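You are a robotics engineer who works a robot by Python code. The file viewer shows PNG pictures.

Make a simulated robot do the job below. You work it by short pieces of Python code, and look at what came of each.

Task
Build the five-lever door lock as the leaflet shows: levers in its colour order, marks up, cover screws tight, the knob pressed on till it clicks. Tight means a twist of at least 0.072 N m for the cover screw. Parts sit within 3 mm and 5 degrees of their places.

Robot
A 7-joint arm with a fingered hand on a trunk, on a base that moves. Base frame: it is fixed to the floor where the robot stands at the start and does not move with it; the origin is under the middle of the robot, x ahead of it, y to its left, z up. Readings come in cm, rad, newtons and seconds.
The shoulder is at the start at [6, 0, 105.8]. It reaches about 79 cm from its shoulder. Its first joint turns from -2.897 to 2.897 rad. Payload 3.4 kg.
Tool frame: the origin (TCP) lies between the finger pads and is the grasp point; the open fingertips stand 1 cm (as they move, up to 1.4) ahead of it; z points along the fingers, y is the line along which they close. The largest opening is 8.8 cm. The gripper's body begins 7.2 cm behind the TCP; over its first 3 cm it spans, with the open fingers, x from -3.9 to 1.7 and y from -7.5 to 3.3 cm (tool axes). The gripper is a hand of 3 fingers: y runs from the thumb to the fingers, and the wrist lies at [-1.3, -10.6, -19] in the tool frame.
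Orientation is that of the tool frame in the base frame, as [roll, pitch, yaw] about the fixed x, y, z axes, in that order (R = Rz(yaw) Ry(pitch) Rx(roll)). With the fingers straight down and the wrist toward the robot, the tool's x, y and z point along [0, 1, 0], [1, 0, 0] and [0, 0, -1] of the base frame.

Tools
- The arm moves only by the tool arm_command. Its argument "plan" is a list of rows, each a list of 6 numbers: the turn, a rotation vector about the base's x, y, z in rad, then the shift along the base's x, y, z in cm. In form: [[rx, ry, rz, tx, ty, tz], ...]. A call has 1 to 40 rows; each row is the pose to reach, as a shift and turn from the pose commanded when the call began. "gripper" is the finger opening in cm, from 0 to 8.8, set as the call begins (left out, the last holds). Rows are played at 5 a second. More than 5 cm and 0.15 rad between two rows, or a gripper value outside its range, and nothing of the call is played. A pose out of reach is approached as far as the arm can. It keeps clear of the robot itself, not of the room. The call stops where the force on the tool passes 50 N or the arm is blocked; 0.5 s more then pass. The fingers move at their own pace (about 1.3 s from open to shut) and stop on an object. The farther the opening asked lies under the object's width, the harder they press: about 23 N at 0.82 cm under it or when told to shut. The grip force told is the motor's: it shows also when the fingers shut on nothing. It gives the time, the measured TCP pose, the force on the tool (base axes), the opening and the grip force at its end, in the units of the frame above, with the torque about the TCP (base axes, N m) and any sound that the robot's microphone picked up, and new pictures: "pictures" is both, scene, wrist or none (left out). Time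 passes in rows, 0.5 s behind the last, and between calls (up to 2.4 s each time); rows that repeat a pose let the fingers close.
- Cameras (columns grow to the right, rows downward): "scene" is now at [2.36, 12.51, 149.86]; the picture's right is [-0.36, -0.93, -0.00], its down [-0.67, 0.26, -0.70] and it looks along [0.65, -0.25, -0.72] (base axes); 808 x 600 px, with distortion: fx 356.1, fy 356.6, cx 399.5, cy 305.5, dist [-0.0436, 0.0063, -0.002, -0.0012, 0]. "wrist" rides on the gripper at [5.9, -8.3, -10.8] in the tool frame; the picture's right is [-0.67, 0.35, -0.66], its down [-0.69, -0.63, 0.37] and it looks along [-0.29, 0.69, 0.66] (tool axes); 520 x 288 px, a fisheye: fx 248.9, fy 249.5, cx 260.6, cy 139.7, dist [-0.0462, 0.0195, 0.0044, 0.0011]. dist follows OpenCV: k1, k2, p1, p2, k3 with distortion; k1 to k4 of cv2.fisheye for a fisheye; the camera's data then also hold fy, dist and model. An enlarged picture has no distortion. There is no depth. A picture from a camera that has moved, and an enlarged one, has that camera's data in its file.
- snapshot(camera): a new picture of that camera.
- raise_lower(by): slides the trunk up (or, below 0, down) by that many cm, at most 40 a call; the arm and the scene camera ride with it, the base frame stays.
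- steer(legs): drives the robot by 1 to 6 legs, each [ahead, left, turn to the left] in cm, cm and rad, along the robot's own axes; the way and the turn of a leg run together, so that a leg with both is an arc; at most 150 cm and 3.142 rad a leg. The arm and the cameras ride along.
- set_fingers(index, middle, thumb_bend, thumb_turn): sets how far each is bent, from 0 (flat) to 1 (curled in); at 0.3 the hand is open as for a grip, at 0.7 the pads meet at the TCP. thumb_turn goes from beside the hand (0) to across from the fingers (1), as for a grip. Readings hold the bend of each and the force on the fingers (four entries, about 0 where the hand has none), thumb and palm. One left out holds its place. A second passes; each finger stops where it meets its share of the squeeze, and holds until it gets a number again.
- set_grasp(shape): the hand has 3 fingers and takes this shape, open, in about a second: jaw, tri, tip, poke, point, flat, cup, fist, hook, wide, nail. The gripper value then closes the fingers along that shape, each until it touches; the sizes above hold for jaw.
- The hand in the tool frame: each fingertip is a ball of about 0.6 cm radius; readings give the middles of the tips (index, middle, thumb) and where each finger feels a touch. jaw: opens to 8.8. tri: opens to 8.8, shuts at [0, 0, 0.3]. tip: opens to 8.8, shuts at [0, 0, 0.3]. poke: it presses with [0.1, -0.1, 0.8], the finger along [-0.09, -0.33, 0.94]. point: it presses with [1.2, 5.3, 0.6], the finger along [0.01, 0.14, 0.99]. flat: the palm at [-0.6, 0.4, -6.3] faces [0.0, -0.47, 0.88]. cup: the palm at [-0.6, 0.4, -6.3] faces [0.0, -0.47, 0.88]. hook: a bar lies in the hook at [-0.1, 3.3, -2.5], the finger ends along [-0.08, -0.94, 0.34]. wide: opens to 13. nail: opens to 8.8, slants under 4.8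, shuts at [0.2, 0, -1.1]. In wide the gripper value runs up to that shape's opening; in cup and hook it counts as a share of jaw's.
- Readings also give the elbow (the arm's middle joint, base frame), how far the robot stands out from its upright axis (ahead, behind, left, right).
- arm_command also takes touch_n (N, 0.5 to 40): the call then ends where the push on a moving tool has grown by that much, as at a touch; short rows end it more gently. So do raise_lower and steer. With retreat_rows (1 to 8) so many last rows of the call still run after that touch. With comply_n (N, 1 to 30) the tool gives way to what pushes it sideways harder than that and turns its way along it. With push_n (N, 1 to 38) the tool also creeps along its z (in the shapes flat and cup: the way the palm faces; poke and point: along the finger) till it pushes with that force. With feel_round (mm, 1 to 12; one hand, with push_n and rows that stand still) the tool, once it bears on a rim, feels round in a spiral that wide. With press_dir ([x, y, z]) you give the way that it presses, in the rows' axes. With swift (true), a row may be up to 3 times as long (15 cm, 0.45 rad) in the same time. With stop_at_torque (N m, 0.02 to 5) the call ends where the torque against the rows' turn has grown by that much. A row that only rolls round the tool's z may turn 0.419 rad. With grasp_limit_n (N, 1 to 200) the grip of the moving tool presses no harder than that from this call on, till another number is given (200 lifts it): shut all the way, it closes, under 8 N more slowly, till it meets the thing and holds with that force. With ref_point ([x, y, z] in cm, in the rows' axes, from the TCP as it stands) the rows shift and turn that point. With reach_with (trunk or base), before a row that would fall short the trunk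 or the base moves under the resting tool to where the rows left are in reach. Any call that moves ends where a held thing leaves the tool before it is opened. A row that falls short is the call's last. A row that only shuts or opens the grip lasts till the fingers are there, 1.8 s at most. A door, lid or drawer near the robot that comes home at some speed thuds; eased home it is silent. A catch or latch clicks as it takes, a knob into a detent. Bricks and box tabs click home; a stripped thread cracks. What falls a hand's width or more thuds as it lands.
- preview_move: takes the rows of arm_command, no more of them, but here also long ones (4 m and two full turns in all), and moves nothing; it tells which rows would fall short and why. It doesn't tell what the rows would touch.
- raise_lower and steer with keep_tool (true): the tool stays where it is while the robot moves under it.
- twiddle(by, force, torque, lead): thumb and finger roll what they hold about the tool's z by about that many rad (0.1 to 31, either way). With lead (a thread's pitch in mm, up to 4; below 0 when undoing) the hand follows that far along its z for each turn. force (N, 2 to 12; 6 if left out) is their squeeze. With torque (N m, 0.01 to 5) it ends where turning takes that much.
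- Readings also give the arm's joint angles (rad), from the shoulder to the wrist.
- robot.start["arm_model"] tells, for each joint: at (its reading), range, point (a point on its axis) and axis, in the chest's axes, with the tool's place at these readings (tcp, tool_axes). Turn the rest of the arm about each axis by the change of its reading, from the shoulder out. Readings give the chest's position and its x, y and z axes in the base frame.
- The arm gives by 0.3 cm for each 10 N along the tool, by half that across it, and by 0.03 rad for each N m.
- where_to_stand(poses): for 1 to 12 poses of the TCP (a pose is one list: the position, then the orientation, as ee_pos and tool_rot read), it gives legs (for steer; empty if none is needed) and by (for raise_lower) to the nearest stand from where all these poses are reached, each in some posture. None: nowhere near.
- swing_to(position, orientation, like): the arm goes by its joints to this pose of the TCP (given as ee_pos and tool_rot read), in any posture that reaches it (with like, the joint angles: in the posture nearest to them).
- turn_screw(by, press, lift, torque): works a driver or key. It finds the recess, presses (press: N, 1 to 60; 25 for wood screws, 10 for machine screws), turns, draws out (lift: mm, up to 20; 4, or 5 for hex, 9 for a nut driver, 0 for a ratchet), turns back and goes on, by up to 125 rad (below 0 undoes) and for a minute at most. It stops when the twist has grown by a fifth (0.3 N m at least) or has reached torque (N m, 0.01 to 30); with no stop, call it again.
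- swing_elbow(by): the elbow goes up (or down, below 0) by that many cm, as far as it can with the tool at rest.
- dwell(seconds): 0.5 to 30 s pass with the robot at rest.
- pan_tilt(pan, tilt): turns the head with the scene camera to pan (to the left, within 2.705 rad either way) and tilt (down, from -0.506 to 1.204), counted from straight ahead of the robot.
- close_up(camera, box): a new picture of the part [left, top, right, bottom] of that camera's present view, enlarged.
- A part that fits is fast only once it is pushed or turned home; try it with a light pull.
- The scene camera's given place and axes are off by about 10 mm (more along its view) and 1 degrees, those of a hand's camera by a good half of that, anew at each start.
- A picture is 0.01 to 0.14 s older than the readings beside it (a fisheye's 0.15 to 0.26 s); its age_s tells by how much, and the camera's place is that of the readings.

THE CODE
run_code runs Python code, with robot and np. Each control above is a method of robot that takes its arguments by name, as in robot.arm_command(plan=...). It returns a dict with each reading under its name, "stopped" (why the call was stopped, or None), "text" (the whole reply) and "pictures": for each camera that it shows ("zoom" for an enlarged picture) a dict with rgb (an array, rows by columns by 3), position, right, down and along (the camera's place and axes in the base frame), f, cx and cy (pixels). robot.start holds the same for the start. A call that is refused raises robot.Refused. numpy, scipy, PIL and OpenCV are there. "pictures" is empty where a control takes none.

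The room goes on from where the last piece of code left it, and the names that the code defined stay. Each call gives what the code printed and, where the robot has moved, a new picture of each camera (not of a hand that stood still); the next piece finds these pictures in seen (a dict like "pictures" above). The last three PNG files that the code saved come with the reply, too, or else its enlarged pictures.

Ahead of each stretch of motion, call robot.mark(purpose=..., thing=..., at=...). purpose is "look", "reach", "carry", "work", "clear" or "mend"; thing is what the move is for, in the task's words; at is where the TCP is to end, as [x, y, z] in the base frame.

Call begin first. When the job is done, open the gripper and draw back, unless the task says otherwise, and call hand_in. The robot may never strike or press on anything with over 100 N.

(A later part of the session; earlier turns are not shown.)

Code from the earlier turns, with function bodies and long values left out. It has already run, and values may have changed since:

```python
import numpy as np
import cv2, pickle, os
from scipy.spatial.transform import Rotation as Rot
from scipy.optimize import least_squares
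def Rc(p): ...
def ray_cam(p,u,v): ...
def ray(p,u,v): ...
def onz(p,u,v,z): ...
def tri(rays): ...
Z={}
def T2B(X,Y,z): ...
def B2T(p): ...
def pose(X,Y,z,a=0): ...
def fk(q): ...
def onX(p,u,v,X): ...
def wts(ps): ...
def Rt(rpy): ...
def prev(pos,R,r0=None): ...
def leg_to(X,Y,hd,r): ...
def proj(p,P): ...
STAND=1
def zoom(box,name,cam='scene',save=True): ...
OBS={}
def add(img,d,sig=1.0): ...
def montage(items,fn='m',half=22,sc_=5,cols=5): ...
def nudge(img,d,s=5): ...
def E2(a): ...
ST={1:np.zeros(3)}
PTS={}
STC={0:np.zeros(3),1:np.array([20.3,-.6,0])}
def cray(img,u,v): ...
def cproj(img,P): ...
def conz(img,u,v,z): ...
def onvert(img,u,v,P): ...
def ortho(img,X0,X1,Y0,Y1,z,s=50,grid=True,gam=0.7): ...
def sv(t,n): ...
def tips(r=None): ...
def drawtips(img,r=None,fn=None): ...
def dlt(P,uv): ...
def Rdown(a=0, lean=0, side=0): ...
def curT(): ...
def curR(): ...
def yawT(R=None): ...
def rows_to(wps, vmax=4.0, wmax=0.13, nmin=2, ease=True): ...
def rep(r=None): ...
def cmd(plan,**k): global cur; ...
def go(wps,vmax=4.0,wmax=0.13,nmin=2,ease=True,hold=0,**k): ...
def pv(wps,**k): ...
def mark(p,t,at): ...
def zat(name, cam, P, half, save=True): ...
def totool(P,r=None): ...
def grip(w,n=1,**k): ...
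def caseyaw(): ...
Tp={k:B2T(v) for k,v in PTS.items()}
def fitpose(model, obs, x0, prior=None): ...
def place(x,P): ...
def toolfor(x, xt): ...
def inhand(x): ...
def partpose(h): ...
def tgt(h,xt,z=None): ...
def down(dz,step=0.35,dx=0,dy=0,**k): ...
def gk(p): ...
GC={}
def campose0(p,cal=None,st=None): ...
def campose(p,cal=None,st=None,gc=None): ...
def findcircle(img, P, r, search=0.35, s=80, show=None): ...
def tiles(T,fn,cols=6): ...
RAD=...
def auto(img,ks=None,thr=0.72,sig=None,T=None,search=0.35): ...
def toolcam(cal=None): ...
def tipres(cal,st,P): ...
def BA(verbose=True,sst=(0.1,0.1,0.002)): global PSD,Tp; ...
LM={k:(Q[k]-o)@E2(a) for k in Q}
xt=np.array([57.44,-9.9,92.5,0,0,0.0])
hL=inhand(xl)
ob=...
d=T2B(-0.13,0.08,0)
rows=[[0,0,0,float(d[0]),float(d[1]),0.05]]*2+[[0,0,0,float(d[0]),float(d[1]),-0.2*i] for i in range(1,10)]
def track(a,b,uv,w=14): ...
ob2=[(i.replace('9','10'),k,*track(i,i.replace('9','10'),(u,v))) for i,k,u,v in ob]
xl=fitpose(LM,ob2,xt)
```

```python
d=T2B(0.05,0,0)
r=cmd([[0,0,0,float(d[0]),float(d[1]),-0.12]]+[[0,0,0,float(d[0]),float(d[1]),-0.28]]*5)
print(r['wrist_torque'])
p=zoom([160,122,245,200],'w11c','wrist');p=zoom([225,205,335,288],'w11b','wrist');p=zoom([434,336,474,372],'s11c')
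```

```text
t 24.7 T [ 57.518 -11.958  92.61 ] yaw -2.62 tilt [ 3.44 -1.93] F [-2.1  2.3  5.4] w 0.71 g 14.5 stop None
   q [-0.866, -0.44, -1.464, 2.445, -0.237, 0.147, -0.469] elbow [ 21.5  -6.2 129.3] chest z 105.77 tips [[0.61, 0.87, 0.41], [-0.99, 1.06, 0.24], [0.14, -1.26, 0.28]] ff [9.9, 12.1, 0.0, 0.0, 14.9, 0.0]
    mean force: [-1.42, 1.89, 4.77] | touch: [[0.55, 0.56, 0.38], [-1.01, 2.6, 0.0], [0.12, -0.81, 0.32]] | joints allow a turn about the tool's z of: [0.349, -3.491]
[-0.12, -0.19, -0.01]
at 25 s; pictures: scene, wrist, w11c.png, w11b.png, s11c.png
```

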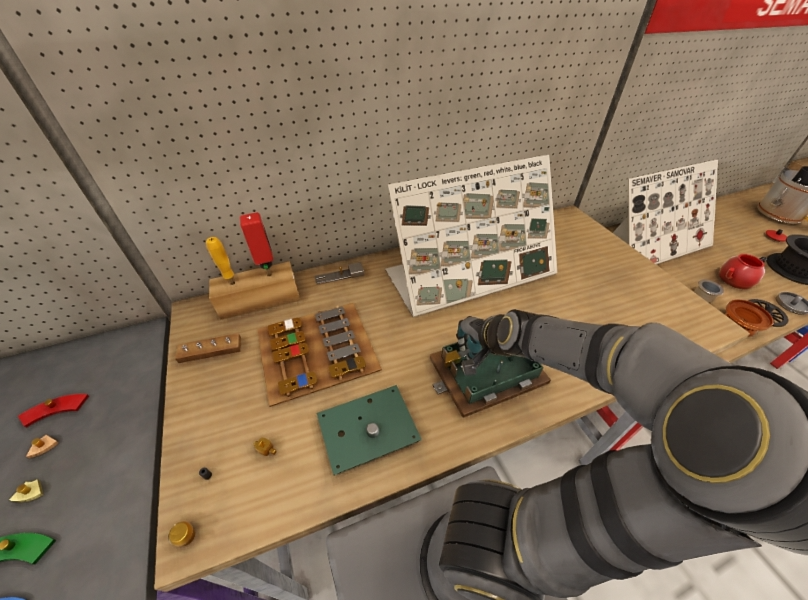

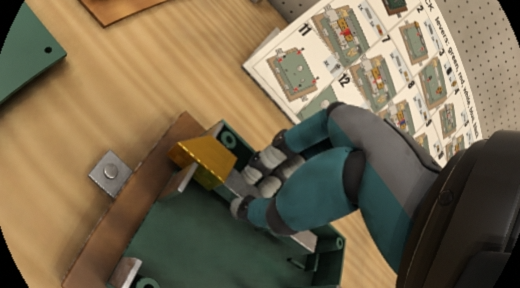

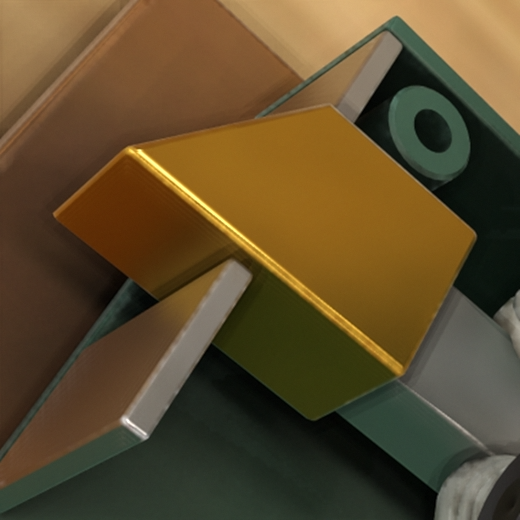

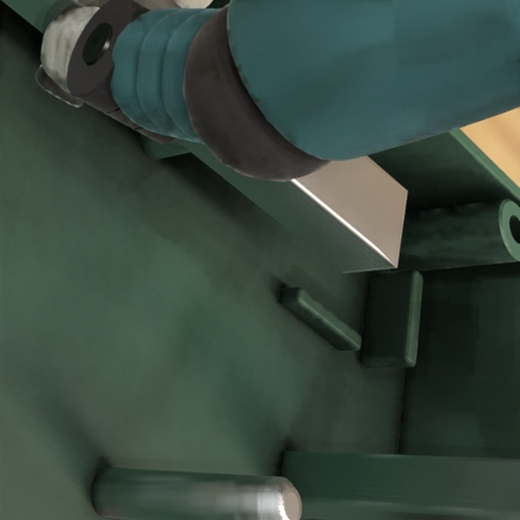

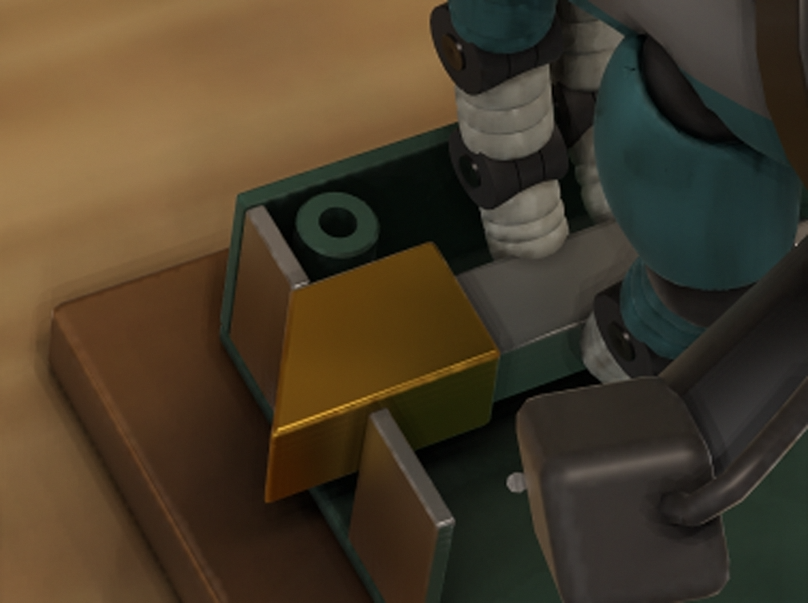

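```python
mark('clear','latch',curT()+[0,0,0.2])
cmd([[0,0,0,0,0,0.15]]*3,gripper=1.9)
p=zat('w12','wrist',curT()+[0,0,-1],95)
p=zat('s12','scene',curT()+[0,-2,-1],50)
```

```text
t 26.0 T [ 57.346 -12.01   92.61 ] yaw -2.73 tilt [ 3.27 -1.87] F [-5.3  0.6  4.7] w 1.89 g 0.2 stop None
   q [-0.862, -0.436, -1.457, 2.445, -0.236, 0.15, -0.466] elbow [ 21.2  -6.1 129.3] chest z 105.77 tips [[0.54, 1.6, 0.37], [-0.92, 1.48, 0.23], [0.01, -1.79, 0.3]] ff [0.0, 7.2, 0.0, 0.0, 0.0, 0.0]
    mean force: [-2.93, 0.34, 4.09] | touch: [-, [-0.86, 2.71, 0.09], -] | joints allow a turn about the tool's z of: [0.175, -3.491]
at 26 s; pictures: scene, wrist, w12.png, s12.png
```

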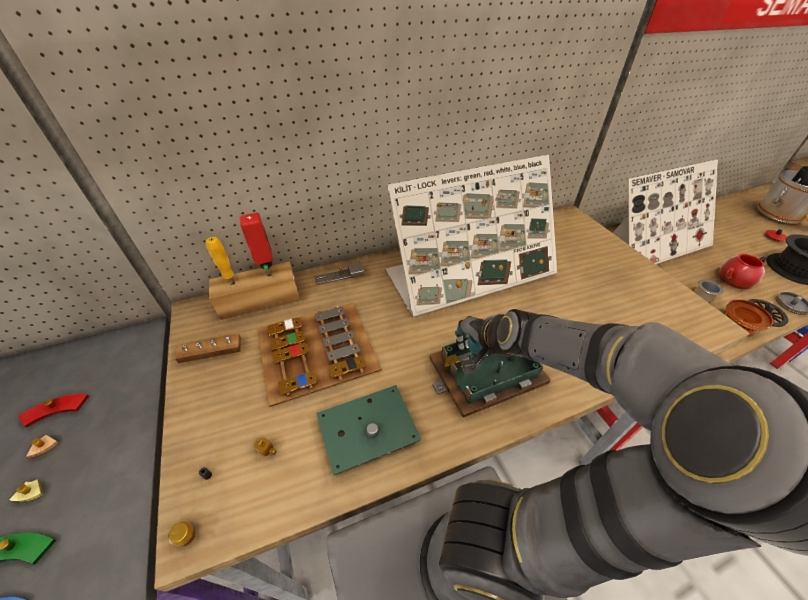

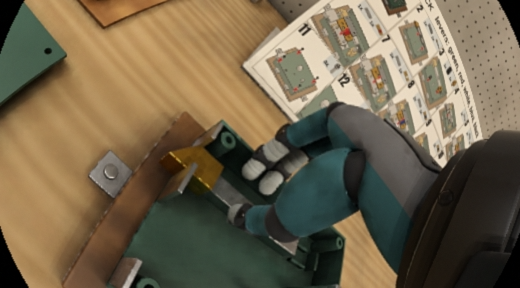

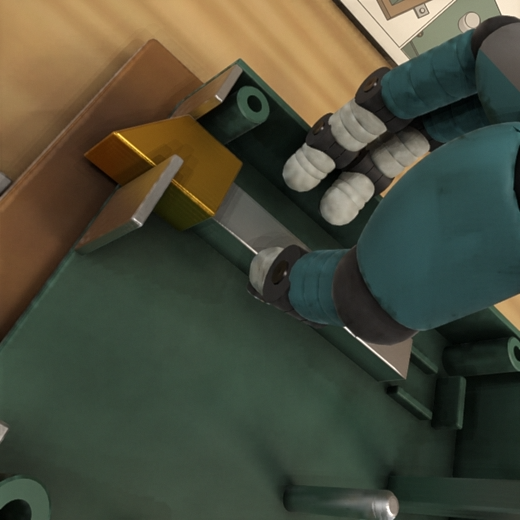

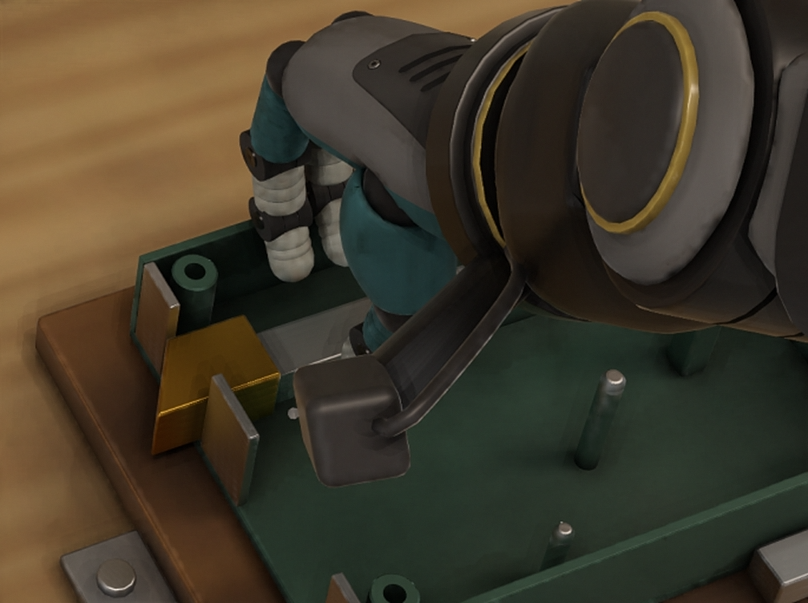

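```python
ZT=Tp['Labot'][2];print(ZT)
sv(np.hstack([ortho(i,53.5,58.5,-33.5,-29.5,ZT+.58,s=70) for i in('s1_latch','w1_latch','w2_tab')]),'o1')
p=zoom([255,215,360,288],'w12b','wrist')
p=zoom([160,122,245,200],'w12c','wrist',False);p=zoom([80,150,190,288],'w12a','wrist',False);p=zoom([0,10,100,100],'w12e','wrist',False)
for i in 'abce': print(auto('w12'+i))
BA(False)
ZF=Tp['bBL'][2]-3.0
sv(np.vstack([np.hstack([ortho(i,55.5,60,-23.5,-18,ZF+h,s=75) for i in('s1_case','w5b')]) for h in (0.4,1.2)]),'o2')
```

```text
88.0426323880937
['bFL']
['bBR', 'piv']
['bBL']
['cBR', 'ckey']
BA rms 0.57 bad []
at 26 s; pictures: o1.png, w12b.png, o2.png
```

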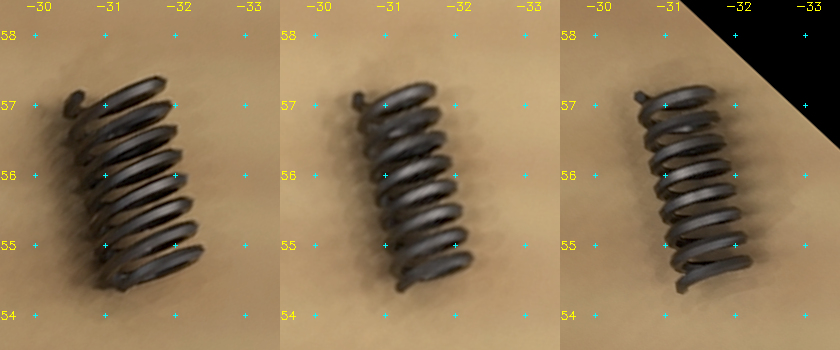

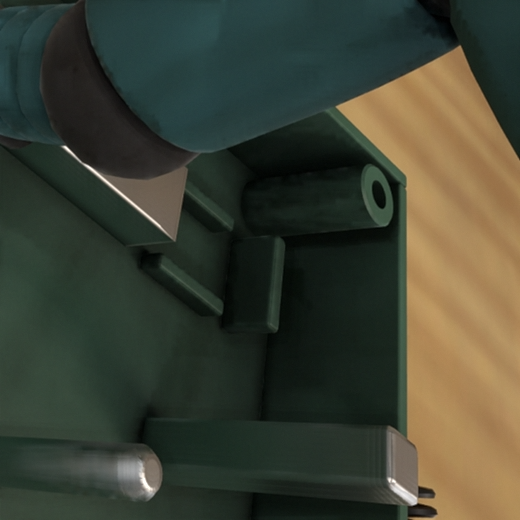

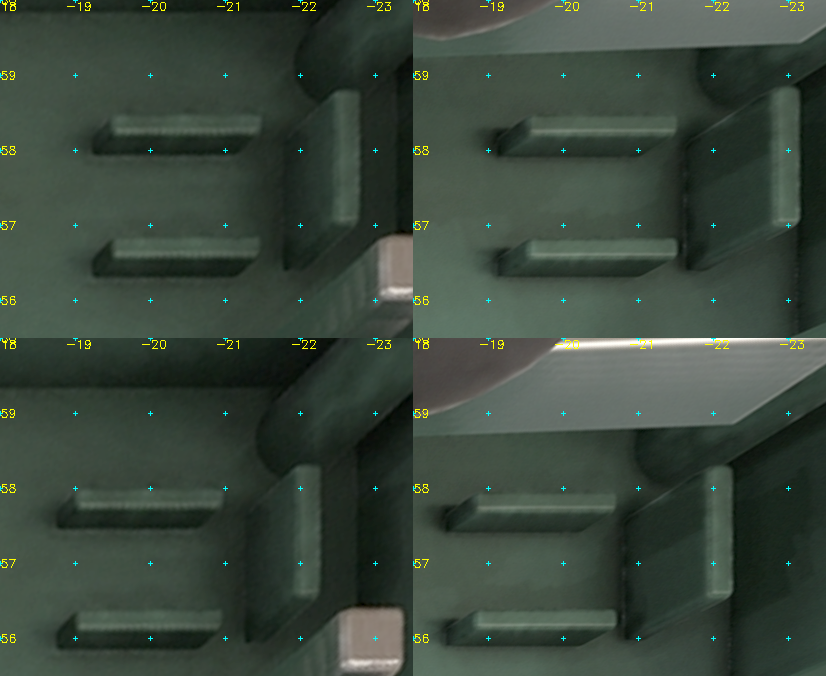

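```python
print('tail',B2T(conz('w12b',175,241,ZF+1.2)),B2T(conz('w12b',188,166,ZF+1.2)),B2T(conz('w12b',125,246,ZF)))
SP=np.array([55.85,-31.4,ZT+.55]);aS=12.2-90
ux=np.array([np.cos(np.radians(12.2)),np.sin(np.radians(12.2)),0])
RS=Rdown(aS,0,-28)
gS=SP+0.35*ux+[0,0,0.3]
gT=gS-0.3*B2T(RS[:,2])+[0,0,0];print(gT)
wp=[(curT()+[-0.2,0,2.5],None),((57,-18,98.5),Rdown(-15,0,-8)),((gT[0]+2,gT[1]+0.3,gT[2]+6.5),RS)]
pv(wp+[(gT,RS)])
pv([(curT()+[0,0,4],None),((57.5,-20,91.2),Rdown(0,0,-28))])
```

```text
tail [ 56.701 -19.     91.025] [ 58.148 -19.012  91.025] [ 56.7   -19.002  89.825]
[ 56.33  -31.296  89.158]
17 every row is in reach
fingertips at the last pose, as now bent (base frame): [[47.8, -45.3, 88.4], [46.6, -45.0, 89.3], [47.4, -42.0, 88.8]]
7 every row is in reach
fingertips at the last pose, as now bent (base frame): [[53.0, -33.1, 90.5], [52.5, -34.2, 91.3], [49.7, -32.7, 90.8]]
at 26 s; pictures: scene, wrist
```

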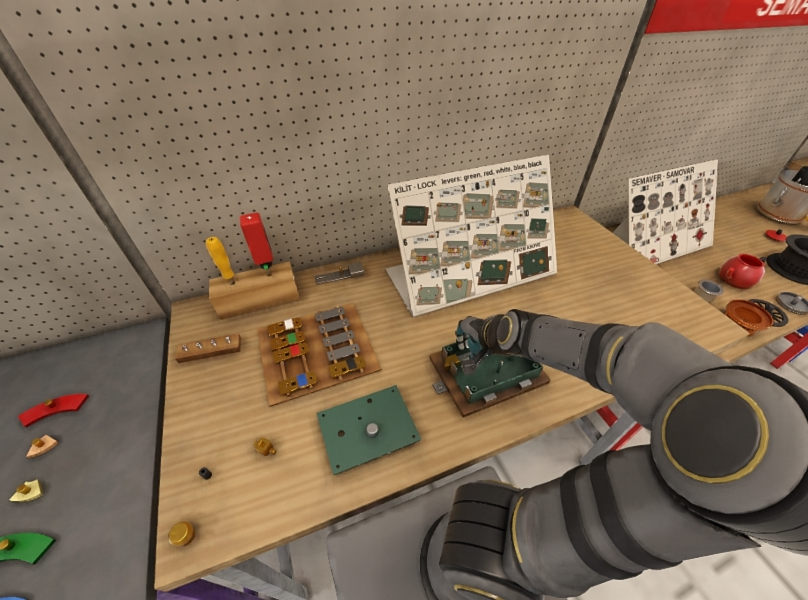

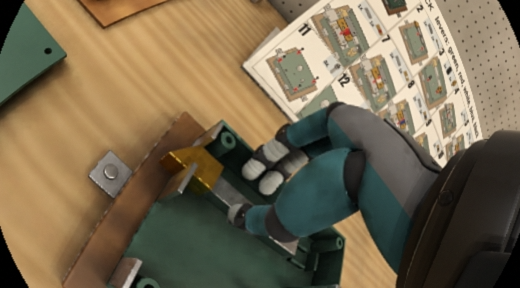

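```python
RS=Rdown(aS,0,-20)
gT=gS-0.3*B2T(RS[:,2]);print(gT)
mark('reach','spring',gT)
go([(curT()+[-0.3,0,2.5],None),((57,-18,98.5),Rdown(-15,0,-6)),((gT[0]+1.8,gT[1]+0.0,gT[2]+7),RS)])
cur=robot.set_grasp(shape='tip');rep()
p=zat('s13','scene',curT()+[0,0,-2],55)
p=zoom([430,318,560,415],'s13c')
```

```text
[ 56.292 -31.304  89.175]
t 29.7 T [ 58.429 -31.148  96.02 ] yaw -77.16 tilt [-18.62  -3.8 ] F [-0.2 -0.3  0.2] w 1.82 g 0.0 stop None
   q [-0.291, 0.88, -1.264, 1.674, 0.293, 0.742, 0.403] elbow [ 46.7   6.7 121.6] chest z 105.78 tips [[0.54, 1.6, 0.37], [-0.9, 1.63, 0.35], [-0.01, -1.58, 0.32]] ff [0.1, 0.1, 0.0, 0.0, 0.0, 0.0]
    joints allow a turn about the tool's z of: [1.396, -2.443]
t 30.6 T [ 58.427 -31.138  96.02 ] yaw -77.16 tilt [-18.62  -3.8 ] F [ 1.   0.6 -1.1] w 7.74 g 0.0 stop None
   q [-0.291, 0.88, -1.264, 1.674, 0.293, 0.742, 0.403] elbow [ 46.7   7.1 121.6] chest z 105.78 tips [[-0.05, 4.79, 0.25], [-0.85, -0.33, -3.85], [-0.01, -4.87, 0.18]] ff [0.0, 0.0, 0.0, 0.1, 0.0, 0.0]
at 31 s; pictures: scene, wrist, s13.png, s13c.png
```

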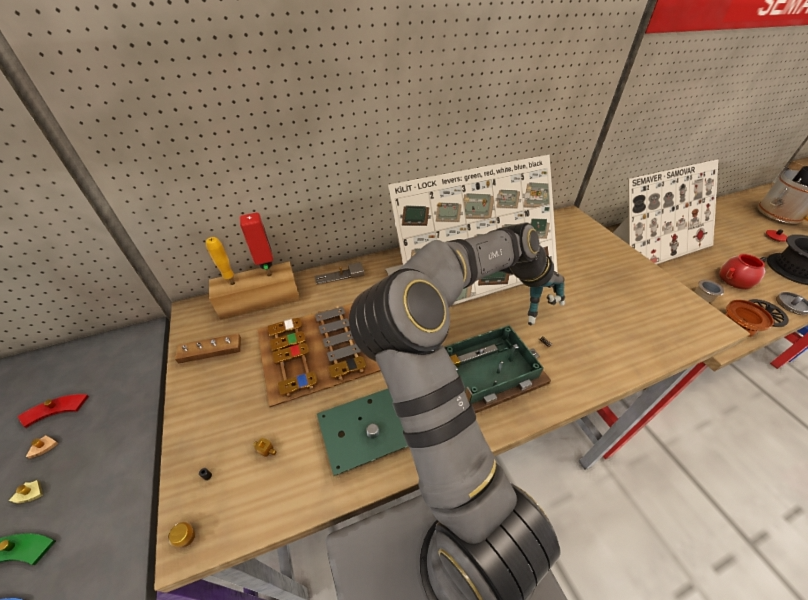

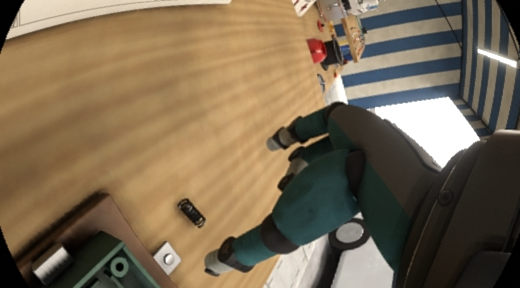

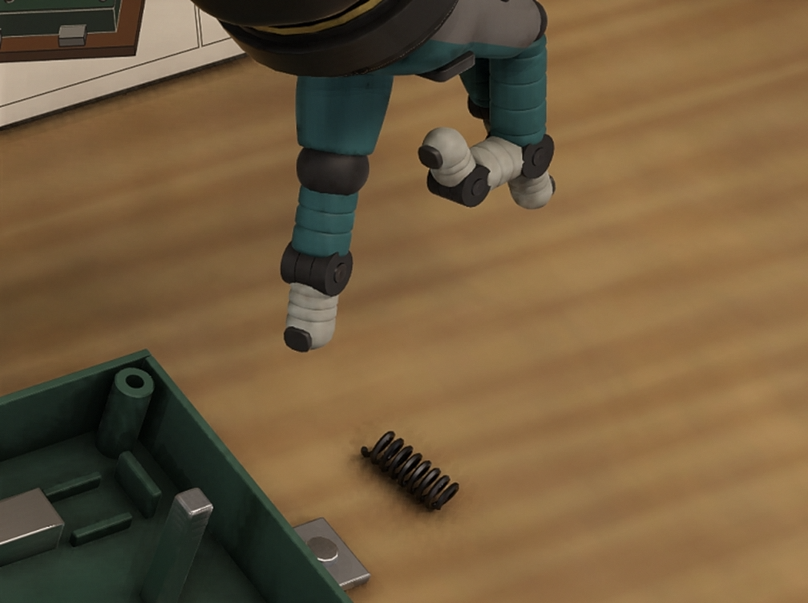

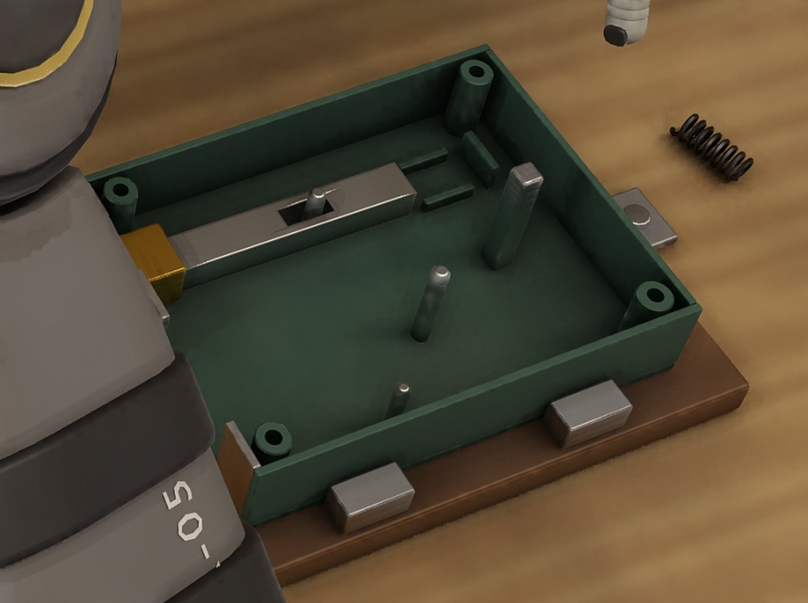

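```python
NF=[100];GONE=set()
def fix(extra=(),thr=0.75,verbose=True,search=0.4,keep=True):
    # locate the hand by its camera's view of fixed features; refine cur's pose
    NF[0]+=1;n=NF[0]
    v=robot.snapshot(camera='wrist')['pictures']['wrist'];v['cam']='wrist';v['stand']=STAND
    if 'raw' not in cur: cur['raw']=(list(cur['ee_pos']),list(cur['tool_rot']))
    ee=np.array(cur['raw'][0]);Re=Rt(cur['raw'][1]);o0,R0=campose0(v);ob=[]
    for k in RAD:
        if k not in PTS or k in GONE: continue
        q=(PTS[k]-o0)@R0;D=np.linalg.norm(q)
        if q[2]<0.3*D or D>42 or (o0[2]-PTS[k][2])/D<0.3: continue
        u=cproj(v,PTS[k])[0]
        if not(4<u[0]<516 and 4<u[1]<284): continue
        h=36;cx=np.clip(u[0],h,520-h);cy=np.clip(u[1],h,288-h);nm='r%d_%s'%(n,k)
        zoom([cx-h,cy-h,cx+h,cy+h],nm,'wrist',False);f=findcircle(nm,PTS[k],RAD[k],search=search)
        if f and f[1]>(thr if not k.startswith('tab') else .6): ob.append((nm,k,f[0][0],f[0][1],f[1],(0.012 if not k.startswith('tab') else .03)))
        else: del Z[nm]
    ob+=[(i,k,u,v_,1,.02) for i,k,u,v_ in extra]
    tc,Rtc=toolcam();E=E2(ST.get(STAND,np.zeros(3))[2]);s=ST.get(STAND,np.zeros(3));c0=STC[STAND]
    o1=c0+E@(ee+Re@tc-c0)+[s[0],s[1],0];R1=E@Re@Rtc
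    ds=[ray_cam(Z[i],u,v_) for i,k,u,v_,*_ in ob]
    def res(g):
        o=o0+g[3:];R=Rot.from_rotvec(g[:3]).as_matrix()@R0
        out=[np.cross((PTS[b[1]]-o)@R,d)/b[5] for b,d in zip(ob,ds)]
        return np.concatenate(out+[g[:3]/.0015,g[3:]/.08,(o-o1)/.1,Rot.from_matrix(R@R1.T).as_rotvec()/.002])
    while True:
        r=least_squares(res,np.zeros(6),loss='soft_l1',f_scale=1.5);e=np.linalg.norm(r.fun[:3*len(ob)].reshape(-1,3),axis=1)
        if len(e) and e.max()>5: j=e.argmax();print('drop',ob[j][1],e[j].round(1));ob.pop(j);ds.pop(j)
        else: break
    g=r.x;GC[gk(v)]=g;o=o0+g[3:];R=Rot.from_rotvec(g[:3]).as_matrix()@R0;RT=R@Rtc.T
    cur['ee_pos']=list(o-RT@tc);cur['tool_rot']=list(Rot.from_matrix(RT).as_euler('xyz'))
    if keep:
        for b in ob: OBS[(b[0],b[1])]=(b[2],b[3],max(0.8,b[5]*Z[b[0]]['f']/np.linalg.norm(PTS[b[1]]-o)))
    sd=np.sqrt(np.diag(np.linalg.inv(r.jac.T@r.jac)))
    if verbose: print('fix',[(b[1],round(float(x),1)) for b,x in zip(ob,e)],'T',curT(),'read',B2T(ee),'yaw %.2f'%yawT(),'sd',sd[3:].round(2))
    return v
auto('s13c');v=fix();BA();v=fix(keep=False)
p=zat('w13','wrist',SP,40)
sv(ortho('w13',53.5,58.5,-33.5,-29.5,ZT+.55,s=70),'o1')
print('tail',B2T(conz('s13c',417,192,ZF+1.2)),B2T(conz('s13c',396,162,ZF+1.2)),'slot',B2T(conz('s13c',334,209,ZF+1.2)),B2T(conz('s13c',288,225,ZF+1.2)))
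```

```text
fix [('bBR', 0.3), ('tabR', 0.5)] T [ 58.401 -31.223  96.051] read [ 58.427 -31.138  96.02 ] yaw -77.22 sd [0.03 0.02 0.05]
BA rms 0.57 bad []
scene [ 0.264 -0.063  0.291] [ 0.305 -0.144 -0.2  ] sd [0.079 0.094 0.098] [0.129 0.117 0.136]
wrist [ 0.309  0.146 -0.13 ] [ 0.288 -0.419 -0.718] sd [0.105 0.082 0.1  ] [0.045 0.05  0.075]
stands {1: array([0., 0., 0.]), 0: array([ 0.002, -0.004, -0.   ])}
w1_case corr [ 0.014  0.054 -0.018] [-0.041 -0.041  0.012] by TCP [-0.044 -0.121 -0.087]
w3 corr [-0.006  0.002 -0.031] [-0.053 -0.041  0.049] by TCP [-0.007 -0.119  0.163]
w2_case corr [0.007 0.006 0.039] [-0.032  0.074 -0.054] by TCP [ 0.054  0.159 -0.055]
w7a corr [ 0.001 -0.009  0.011] [-0.015  0.01  -0.023] by TCP [ 0.008 -0.003 -0.025]
w6b corr [-0.003  0.009  0.   ] [-0.05   0.002  0.007] by TCP [-0.058 -0.027 -0.122]
w5a corr [-0.071 -0.032  0.024] [ 0.005 -0.091  0.168] by TCP [0.021 0.018 0.101]
w12a corr [ 0.015 -0.021  0.045] [0.139 0.043 0.041] by TCP [-0.024  0.043 -0.038]
w10a corr [-0.047  0.006  0.017] [ 0.014  0.039 -0.048] by TCP [-0.121  0.032 -0.031]
w9a corr [ 0.021  0.013 -0.018] [-0.08  -0.021 -0.036] by TCP [ 0.129  0.042 -0.091]
w8a corr [ 0.01  -0.006 -0.034] [ 0.013  0.109 -0.006] by TCP [ 0.065  0.133 -0.05 ]
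r101_bBR corr [-0.033 -0.004  0.023] [-0.009 -0.173  0.001] by TCP [ 0.04  -0.172 -0.046]
fix [('bBR', 0.2), ('tabR', 0.1)] T [ 58.378 -31.147  96.062] read [ 58.427 -31.138  96.02 ] yaw -77.23 sd [0.03 0.02 0.05]
tail [ 56.723 -18.979  91.025] [ 58.095 -19.017  91.025] slot [ 57.148 -15.99   91.025] [ 57.143 -14.211  91.025]
at 35 s; pictures: w13.png, o1.png
```

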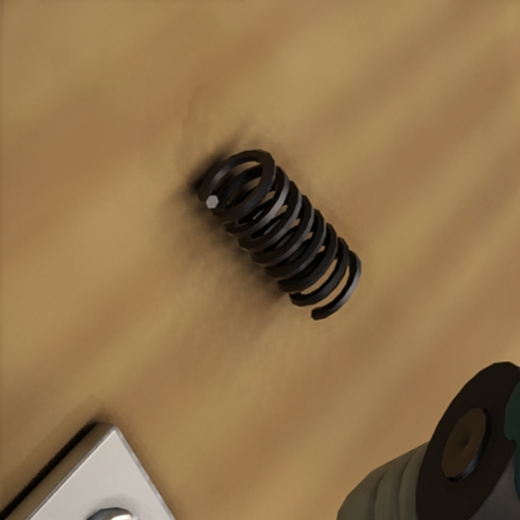

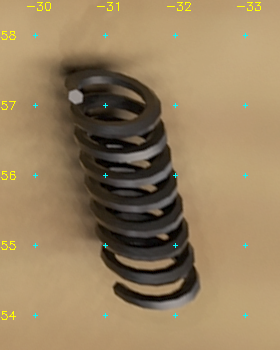

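```python
gT=gS-0.3*B2T(RS[:,2]);gT[2]=ZT+1.12
go([(gT+[0.4,0,2.5],RS),(gT+[0,0,0.5],RS)],vmax=1.6,gripper=2.3)
down(0.65,step=0.22,touch_n=2)
p=zat('w14','wrist',SP,45)
```

```text
t 38.9 T [ 56.304 -31.337  89.57 ] yaw -78.08 tilt [-19.24  -3.97] F [0.5 0.7 0. ] w 2.35 g 0.0 stop None
   q [-0.26, 0.956, -1.171, 1.791, 0.335, 0.569, 0.433] elbow [ 47.8   6.4 120. ] chest z 105.78 tips [[-0.01, 1.64, 0.35], [-0.8, -0.25, -3.86], [0.02, -1.78, 0.23]] ff [0.0, 0.0, 0.0, 0.0, 0.1, 0.1]
    joints allow a turn about the tool's z of: [1.571, -2.618]
t 40.1 T [ 56.217 -31.276  89.08 ] yaw -78.08 tilt [-19.24  -3.97] F [1.3 0.  2.3] w 2.35 g 0.1 stop None
   q [-0.257, 0.965, -1.161, 1.794, 0.34, 0.557, 0.438] elbow [ 48.1   6.9 119.9] chest z 105.79 tips [[-0.01, 1.64, 0.35], [-0.8, -0.25, -3.86], [0.02, -1.78, 0.23]] ff [0.8, 0.1, 0.1, 0.0, 0.9, 0.1]
    touch: [[0.24, 1.8, 1.03], -, [0.26, -2.07, 0.98]] | joints allow a turn about the tool's z of: [1.745, -2.618]
at 40 s; pictures: scene, wrist, w14.png
```

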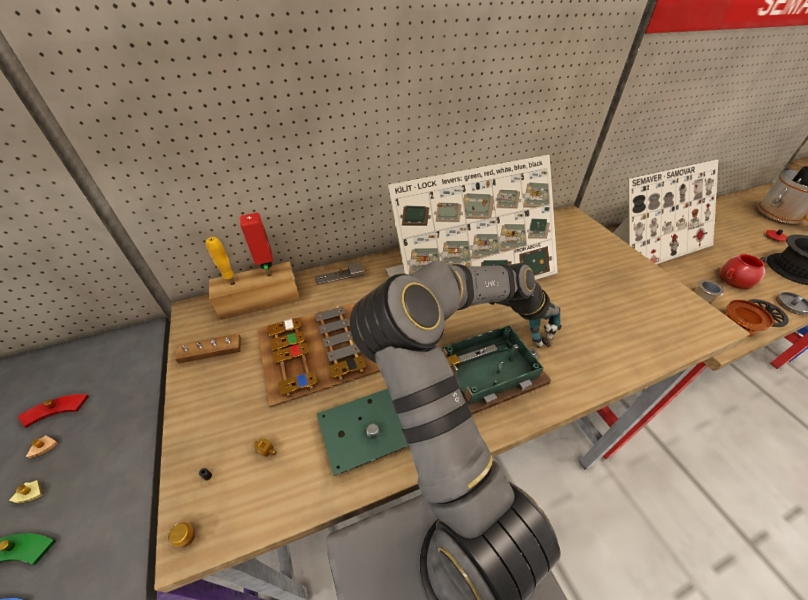

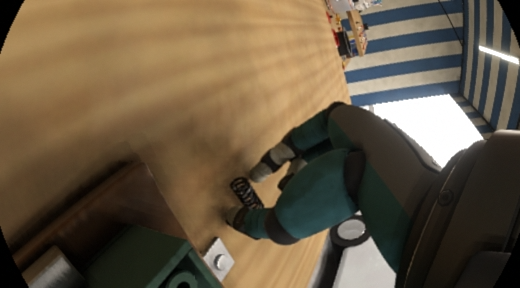

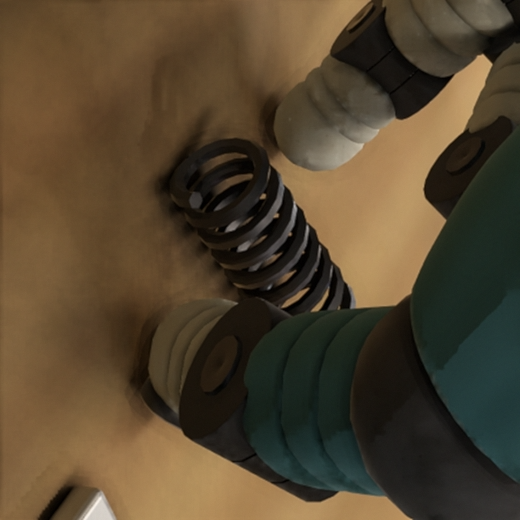

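```python
cmd([[0,0,0,0,0,0.04]],gripper=0.0,grasp_limit_n=5)
p=zat('w15','wrist',SP,45)
p=zat('s15','scene',SP,22)
```

```text
t 41.0 T [ 56.206 -31.36   89.14 ] yaw -77.96 tilt [-19.26  -4.14] F [ 0.6 -1.5  3.5] w 0.64 g 1.1 stop None
   q [-0.257, 0.965, -1.162, 1.794, 0.339, 0.557, 0.438] elbow [ 48.5   6.6 119.4] chest z 105.79 tips [[0.04, 1.18, 0.4], [-0.8, -0.26, -4.06], [0.06, -1.03, 0.3]] ff [4.1, 0.1, 0.0, 0.0, 0.9, 0.0]
    touch: [[0.23, 1.22, 0.9], -, [0.02, -0.54, 0.34]] | joints allow a turn about the tool's z of: [1.745, -2.618]
at 41 s; pictures: scene, wrist, w15.png, s15.png
```

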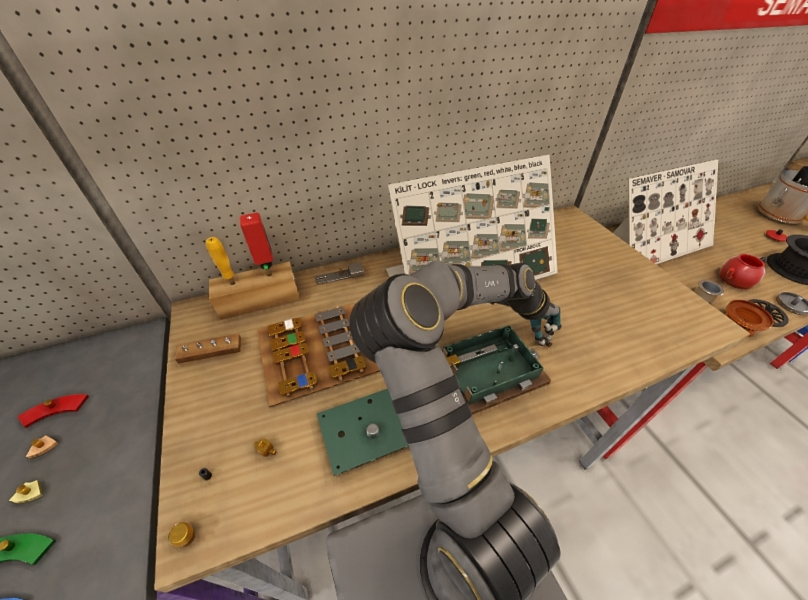

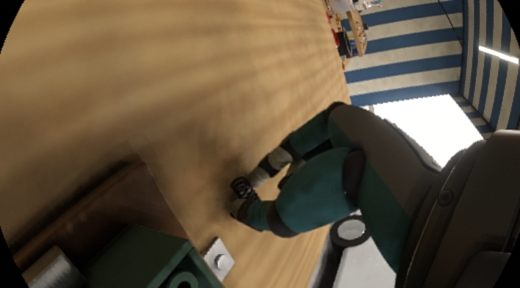

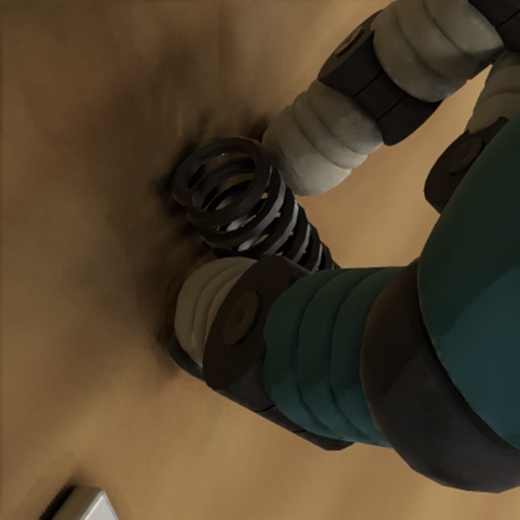

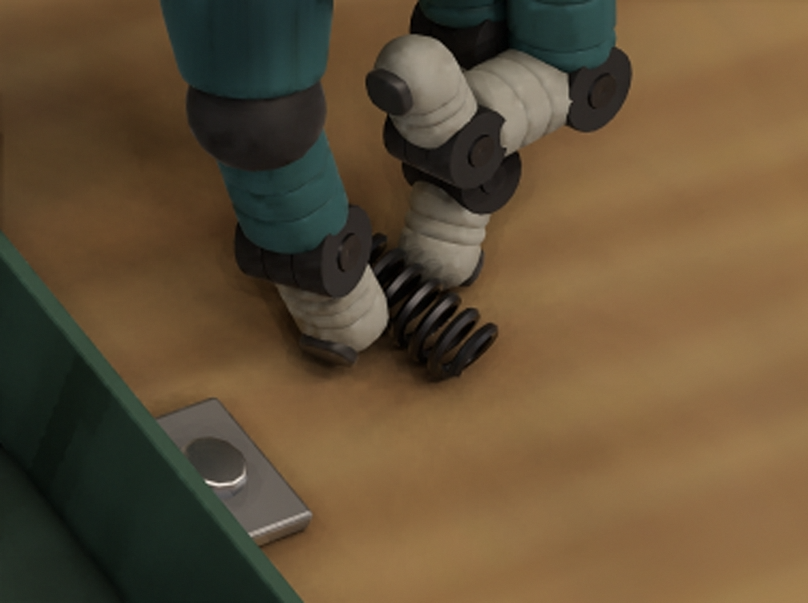

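```python
mark('carry','spring',(57.5,-20,91.3))
r=cmd([[0,0,0,0,0,0.08],[0,0,0,0,0,0.14],[0,0,0,0,0,0.16],[0,0,0,0,0,0.16]])
if r['grip_force']>3:
    go([(curT()+[0,0,3],None),((57.0,-28.5,97),Rdown(-60,0,-22)),((57.5,-21,97),Rdown(-10,0,-29)),((57.5,-19.9,94.0),Rdown(0,0,-30))],vmax=2.5)
    v=fix()
    p=zat('w16','wrist',curT()+[0,0,-1.5],60)
    p=zat('s16','scene',curT()+[0,0,-1],35)
```

```text
t 42.0 T [ 56.258 -31.317  89.24 ] yaw -77.85 tilt [-19.3   -3.95] F [-0.3  0.2 -0.7] w 0.41 g 2.8 stop None
   q [-0.257, 0.962, -1.164, 1.794, 0.339, 0.559, 0.435] elbow [ 48.2   6.5 119.9] chest z 105.78 tips [[0.13, 1.07, 0.35], [-0.72, -0.29, -4.47], [0.06, -1.03, 0.3]] ff [3.9, 0.0, 0.1, 0.0, 3.9, 0.0]
    touch: [[0.13, 0.58, 0.38], -, [0.0, -0.45, 0.33]] | joints allow a turn about the tool's z of: [1.745, -2.618]
at 42 s; pictures: scene, wrist
```

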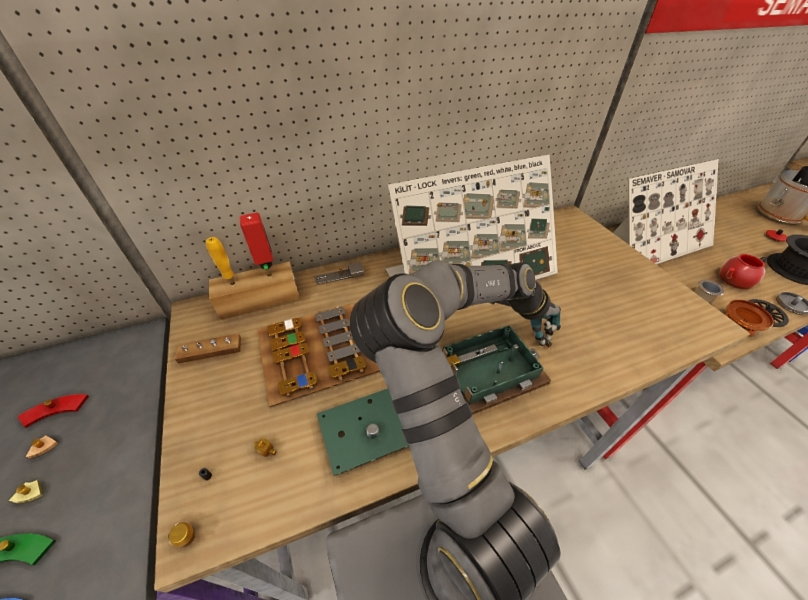

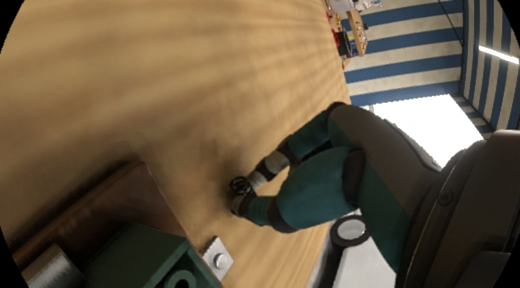

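```python
go([(curT()+[0,0,3],None),((57.0,-28.5,97),Rdown(-60,0,-22)),((57.5,-21,97),Rdown(-10,0,-29)),((57.5,-19.9,93.6),Rdown(0,0,-30))],vmax=2.5)
v=fix()
p=zat('w16','wrist',curT()+[0,0,-1.0],55)
p=zat('s16','scene',curT()+[0,0,-1],35)
```

```text
t 45.8 T [ 57.28 -19.89  93.6 ] yaw -0.50 tilt [  0.19 -28.57] F [-0.6  0.3  0. ] w 0.37 g 3.2 stop None
   q [-1.883, 0.012, -2.524, 2.438, -0.454, -0.106, -0.344] elbow [ 28.3   2.7 131.8] chest z 105.78 tips [[0.13, 1.07, 0.35], [-0.72, -0.29, -4.47], [0.06, -1.03, 0.3]] ff [3.7, 0.0, 0.1, 0.1, 3.8, 0.0]
    touch: [[0.16, 0.58, 0.36], -, [0.01, -0.51, 0.33]] | joints allow a turn about the tool's z of: [0.0, 0.0]
fix [('bBL', 1.2), ('pinL', 1.9), ('small', 0.8)] T [ 57.349 -19.955  93.67 ] read [ 57.28 -19.89  93.6 ] yaw -0.51 sd [0.02 0.02 0.02]
at 46 s; pictures: scene, wrist, w16.png, s16.png
```

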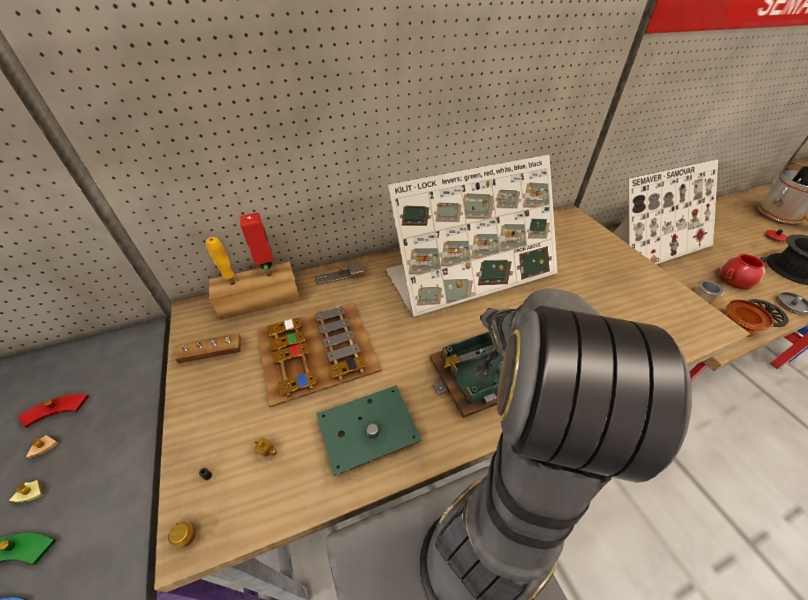

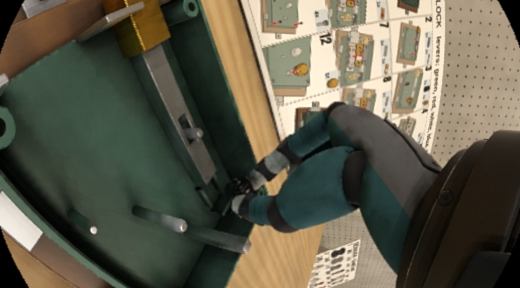

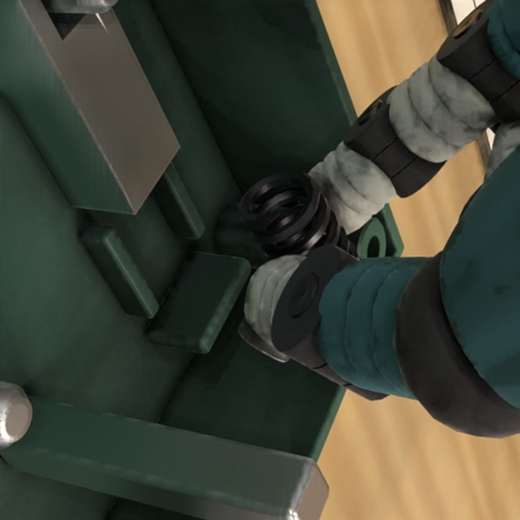

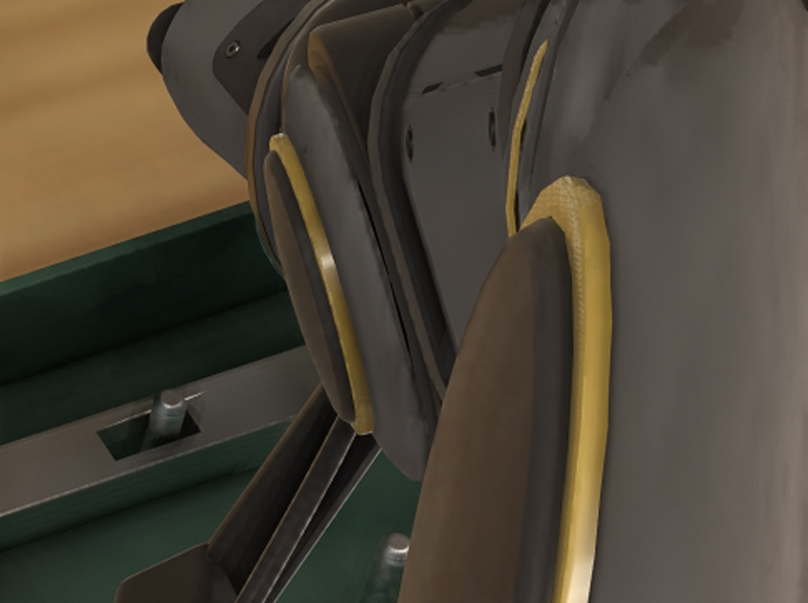

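```python
p=zoom([222,166,270,214],'w16z','wrist',False)
def gam(img,g=0.5,s=1.5): return cv2.resize((255*(Z[img]['rgb']/255.)**g).astype(np.uint8),None,fx=s,fy=s,interpolation=cv2.INTER_CUBIC)
sv(gam('w16z'),'m1');sv(gam('w14'),'m2');sv(gam('w15'),'m3')
```

```text
at 46 s; pictures: m1.png, m2.png, m3.png
```

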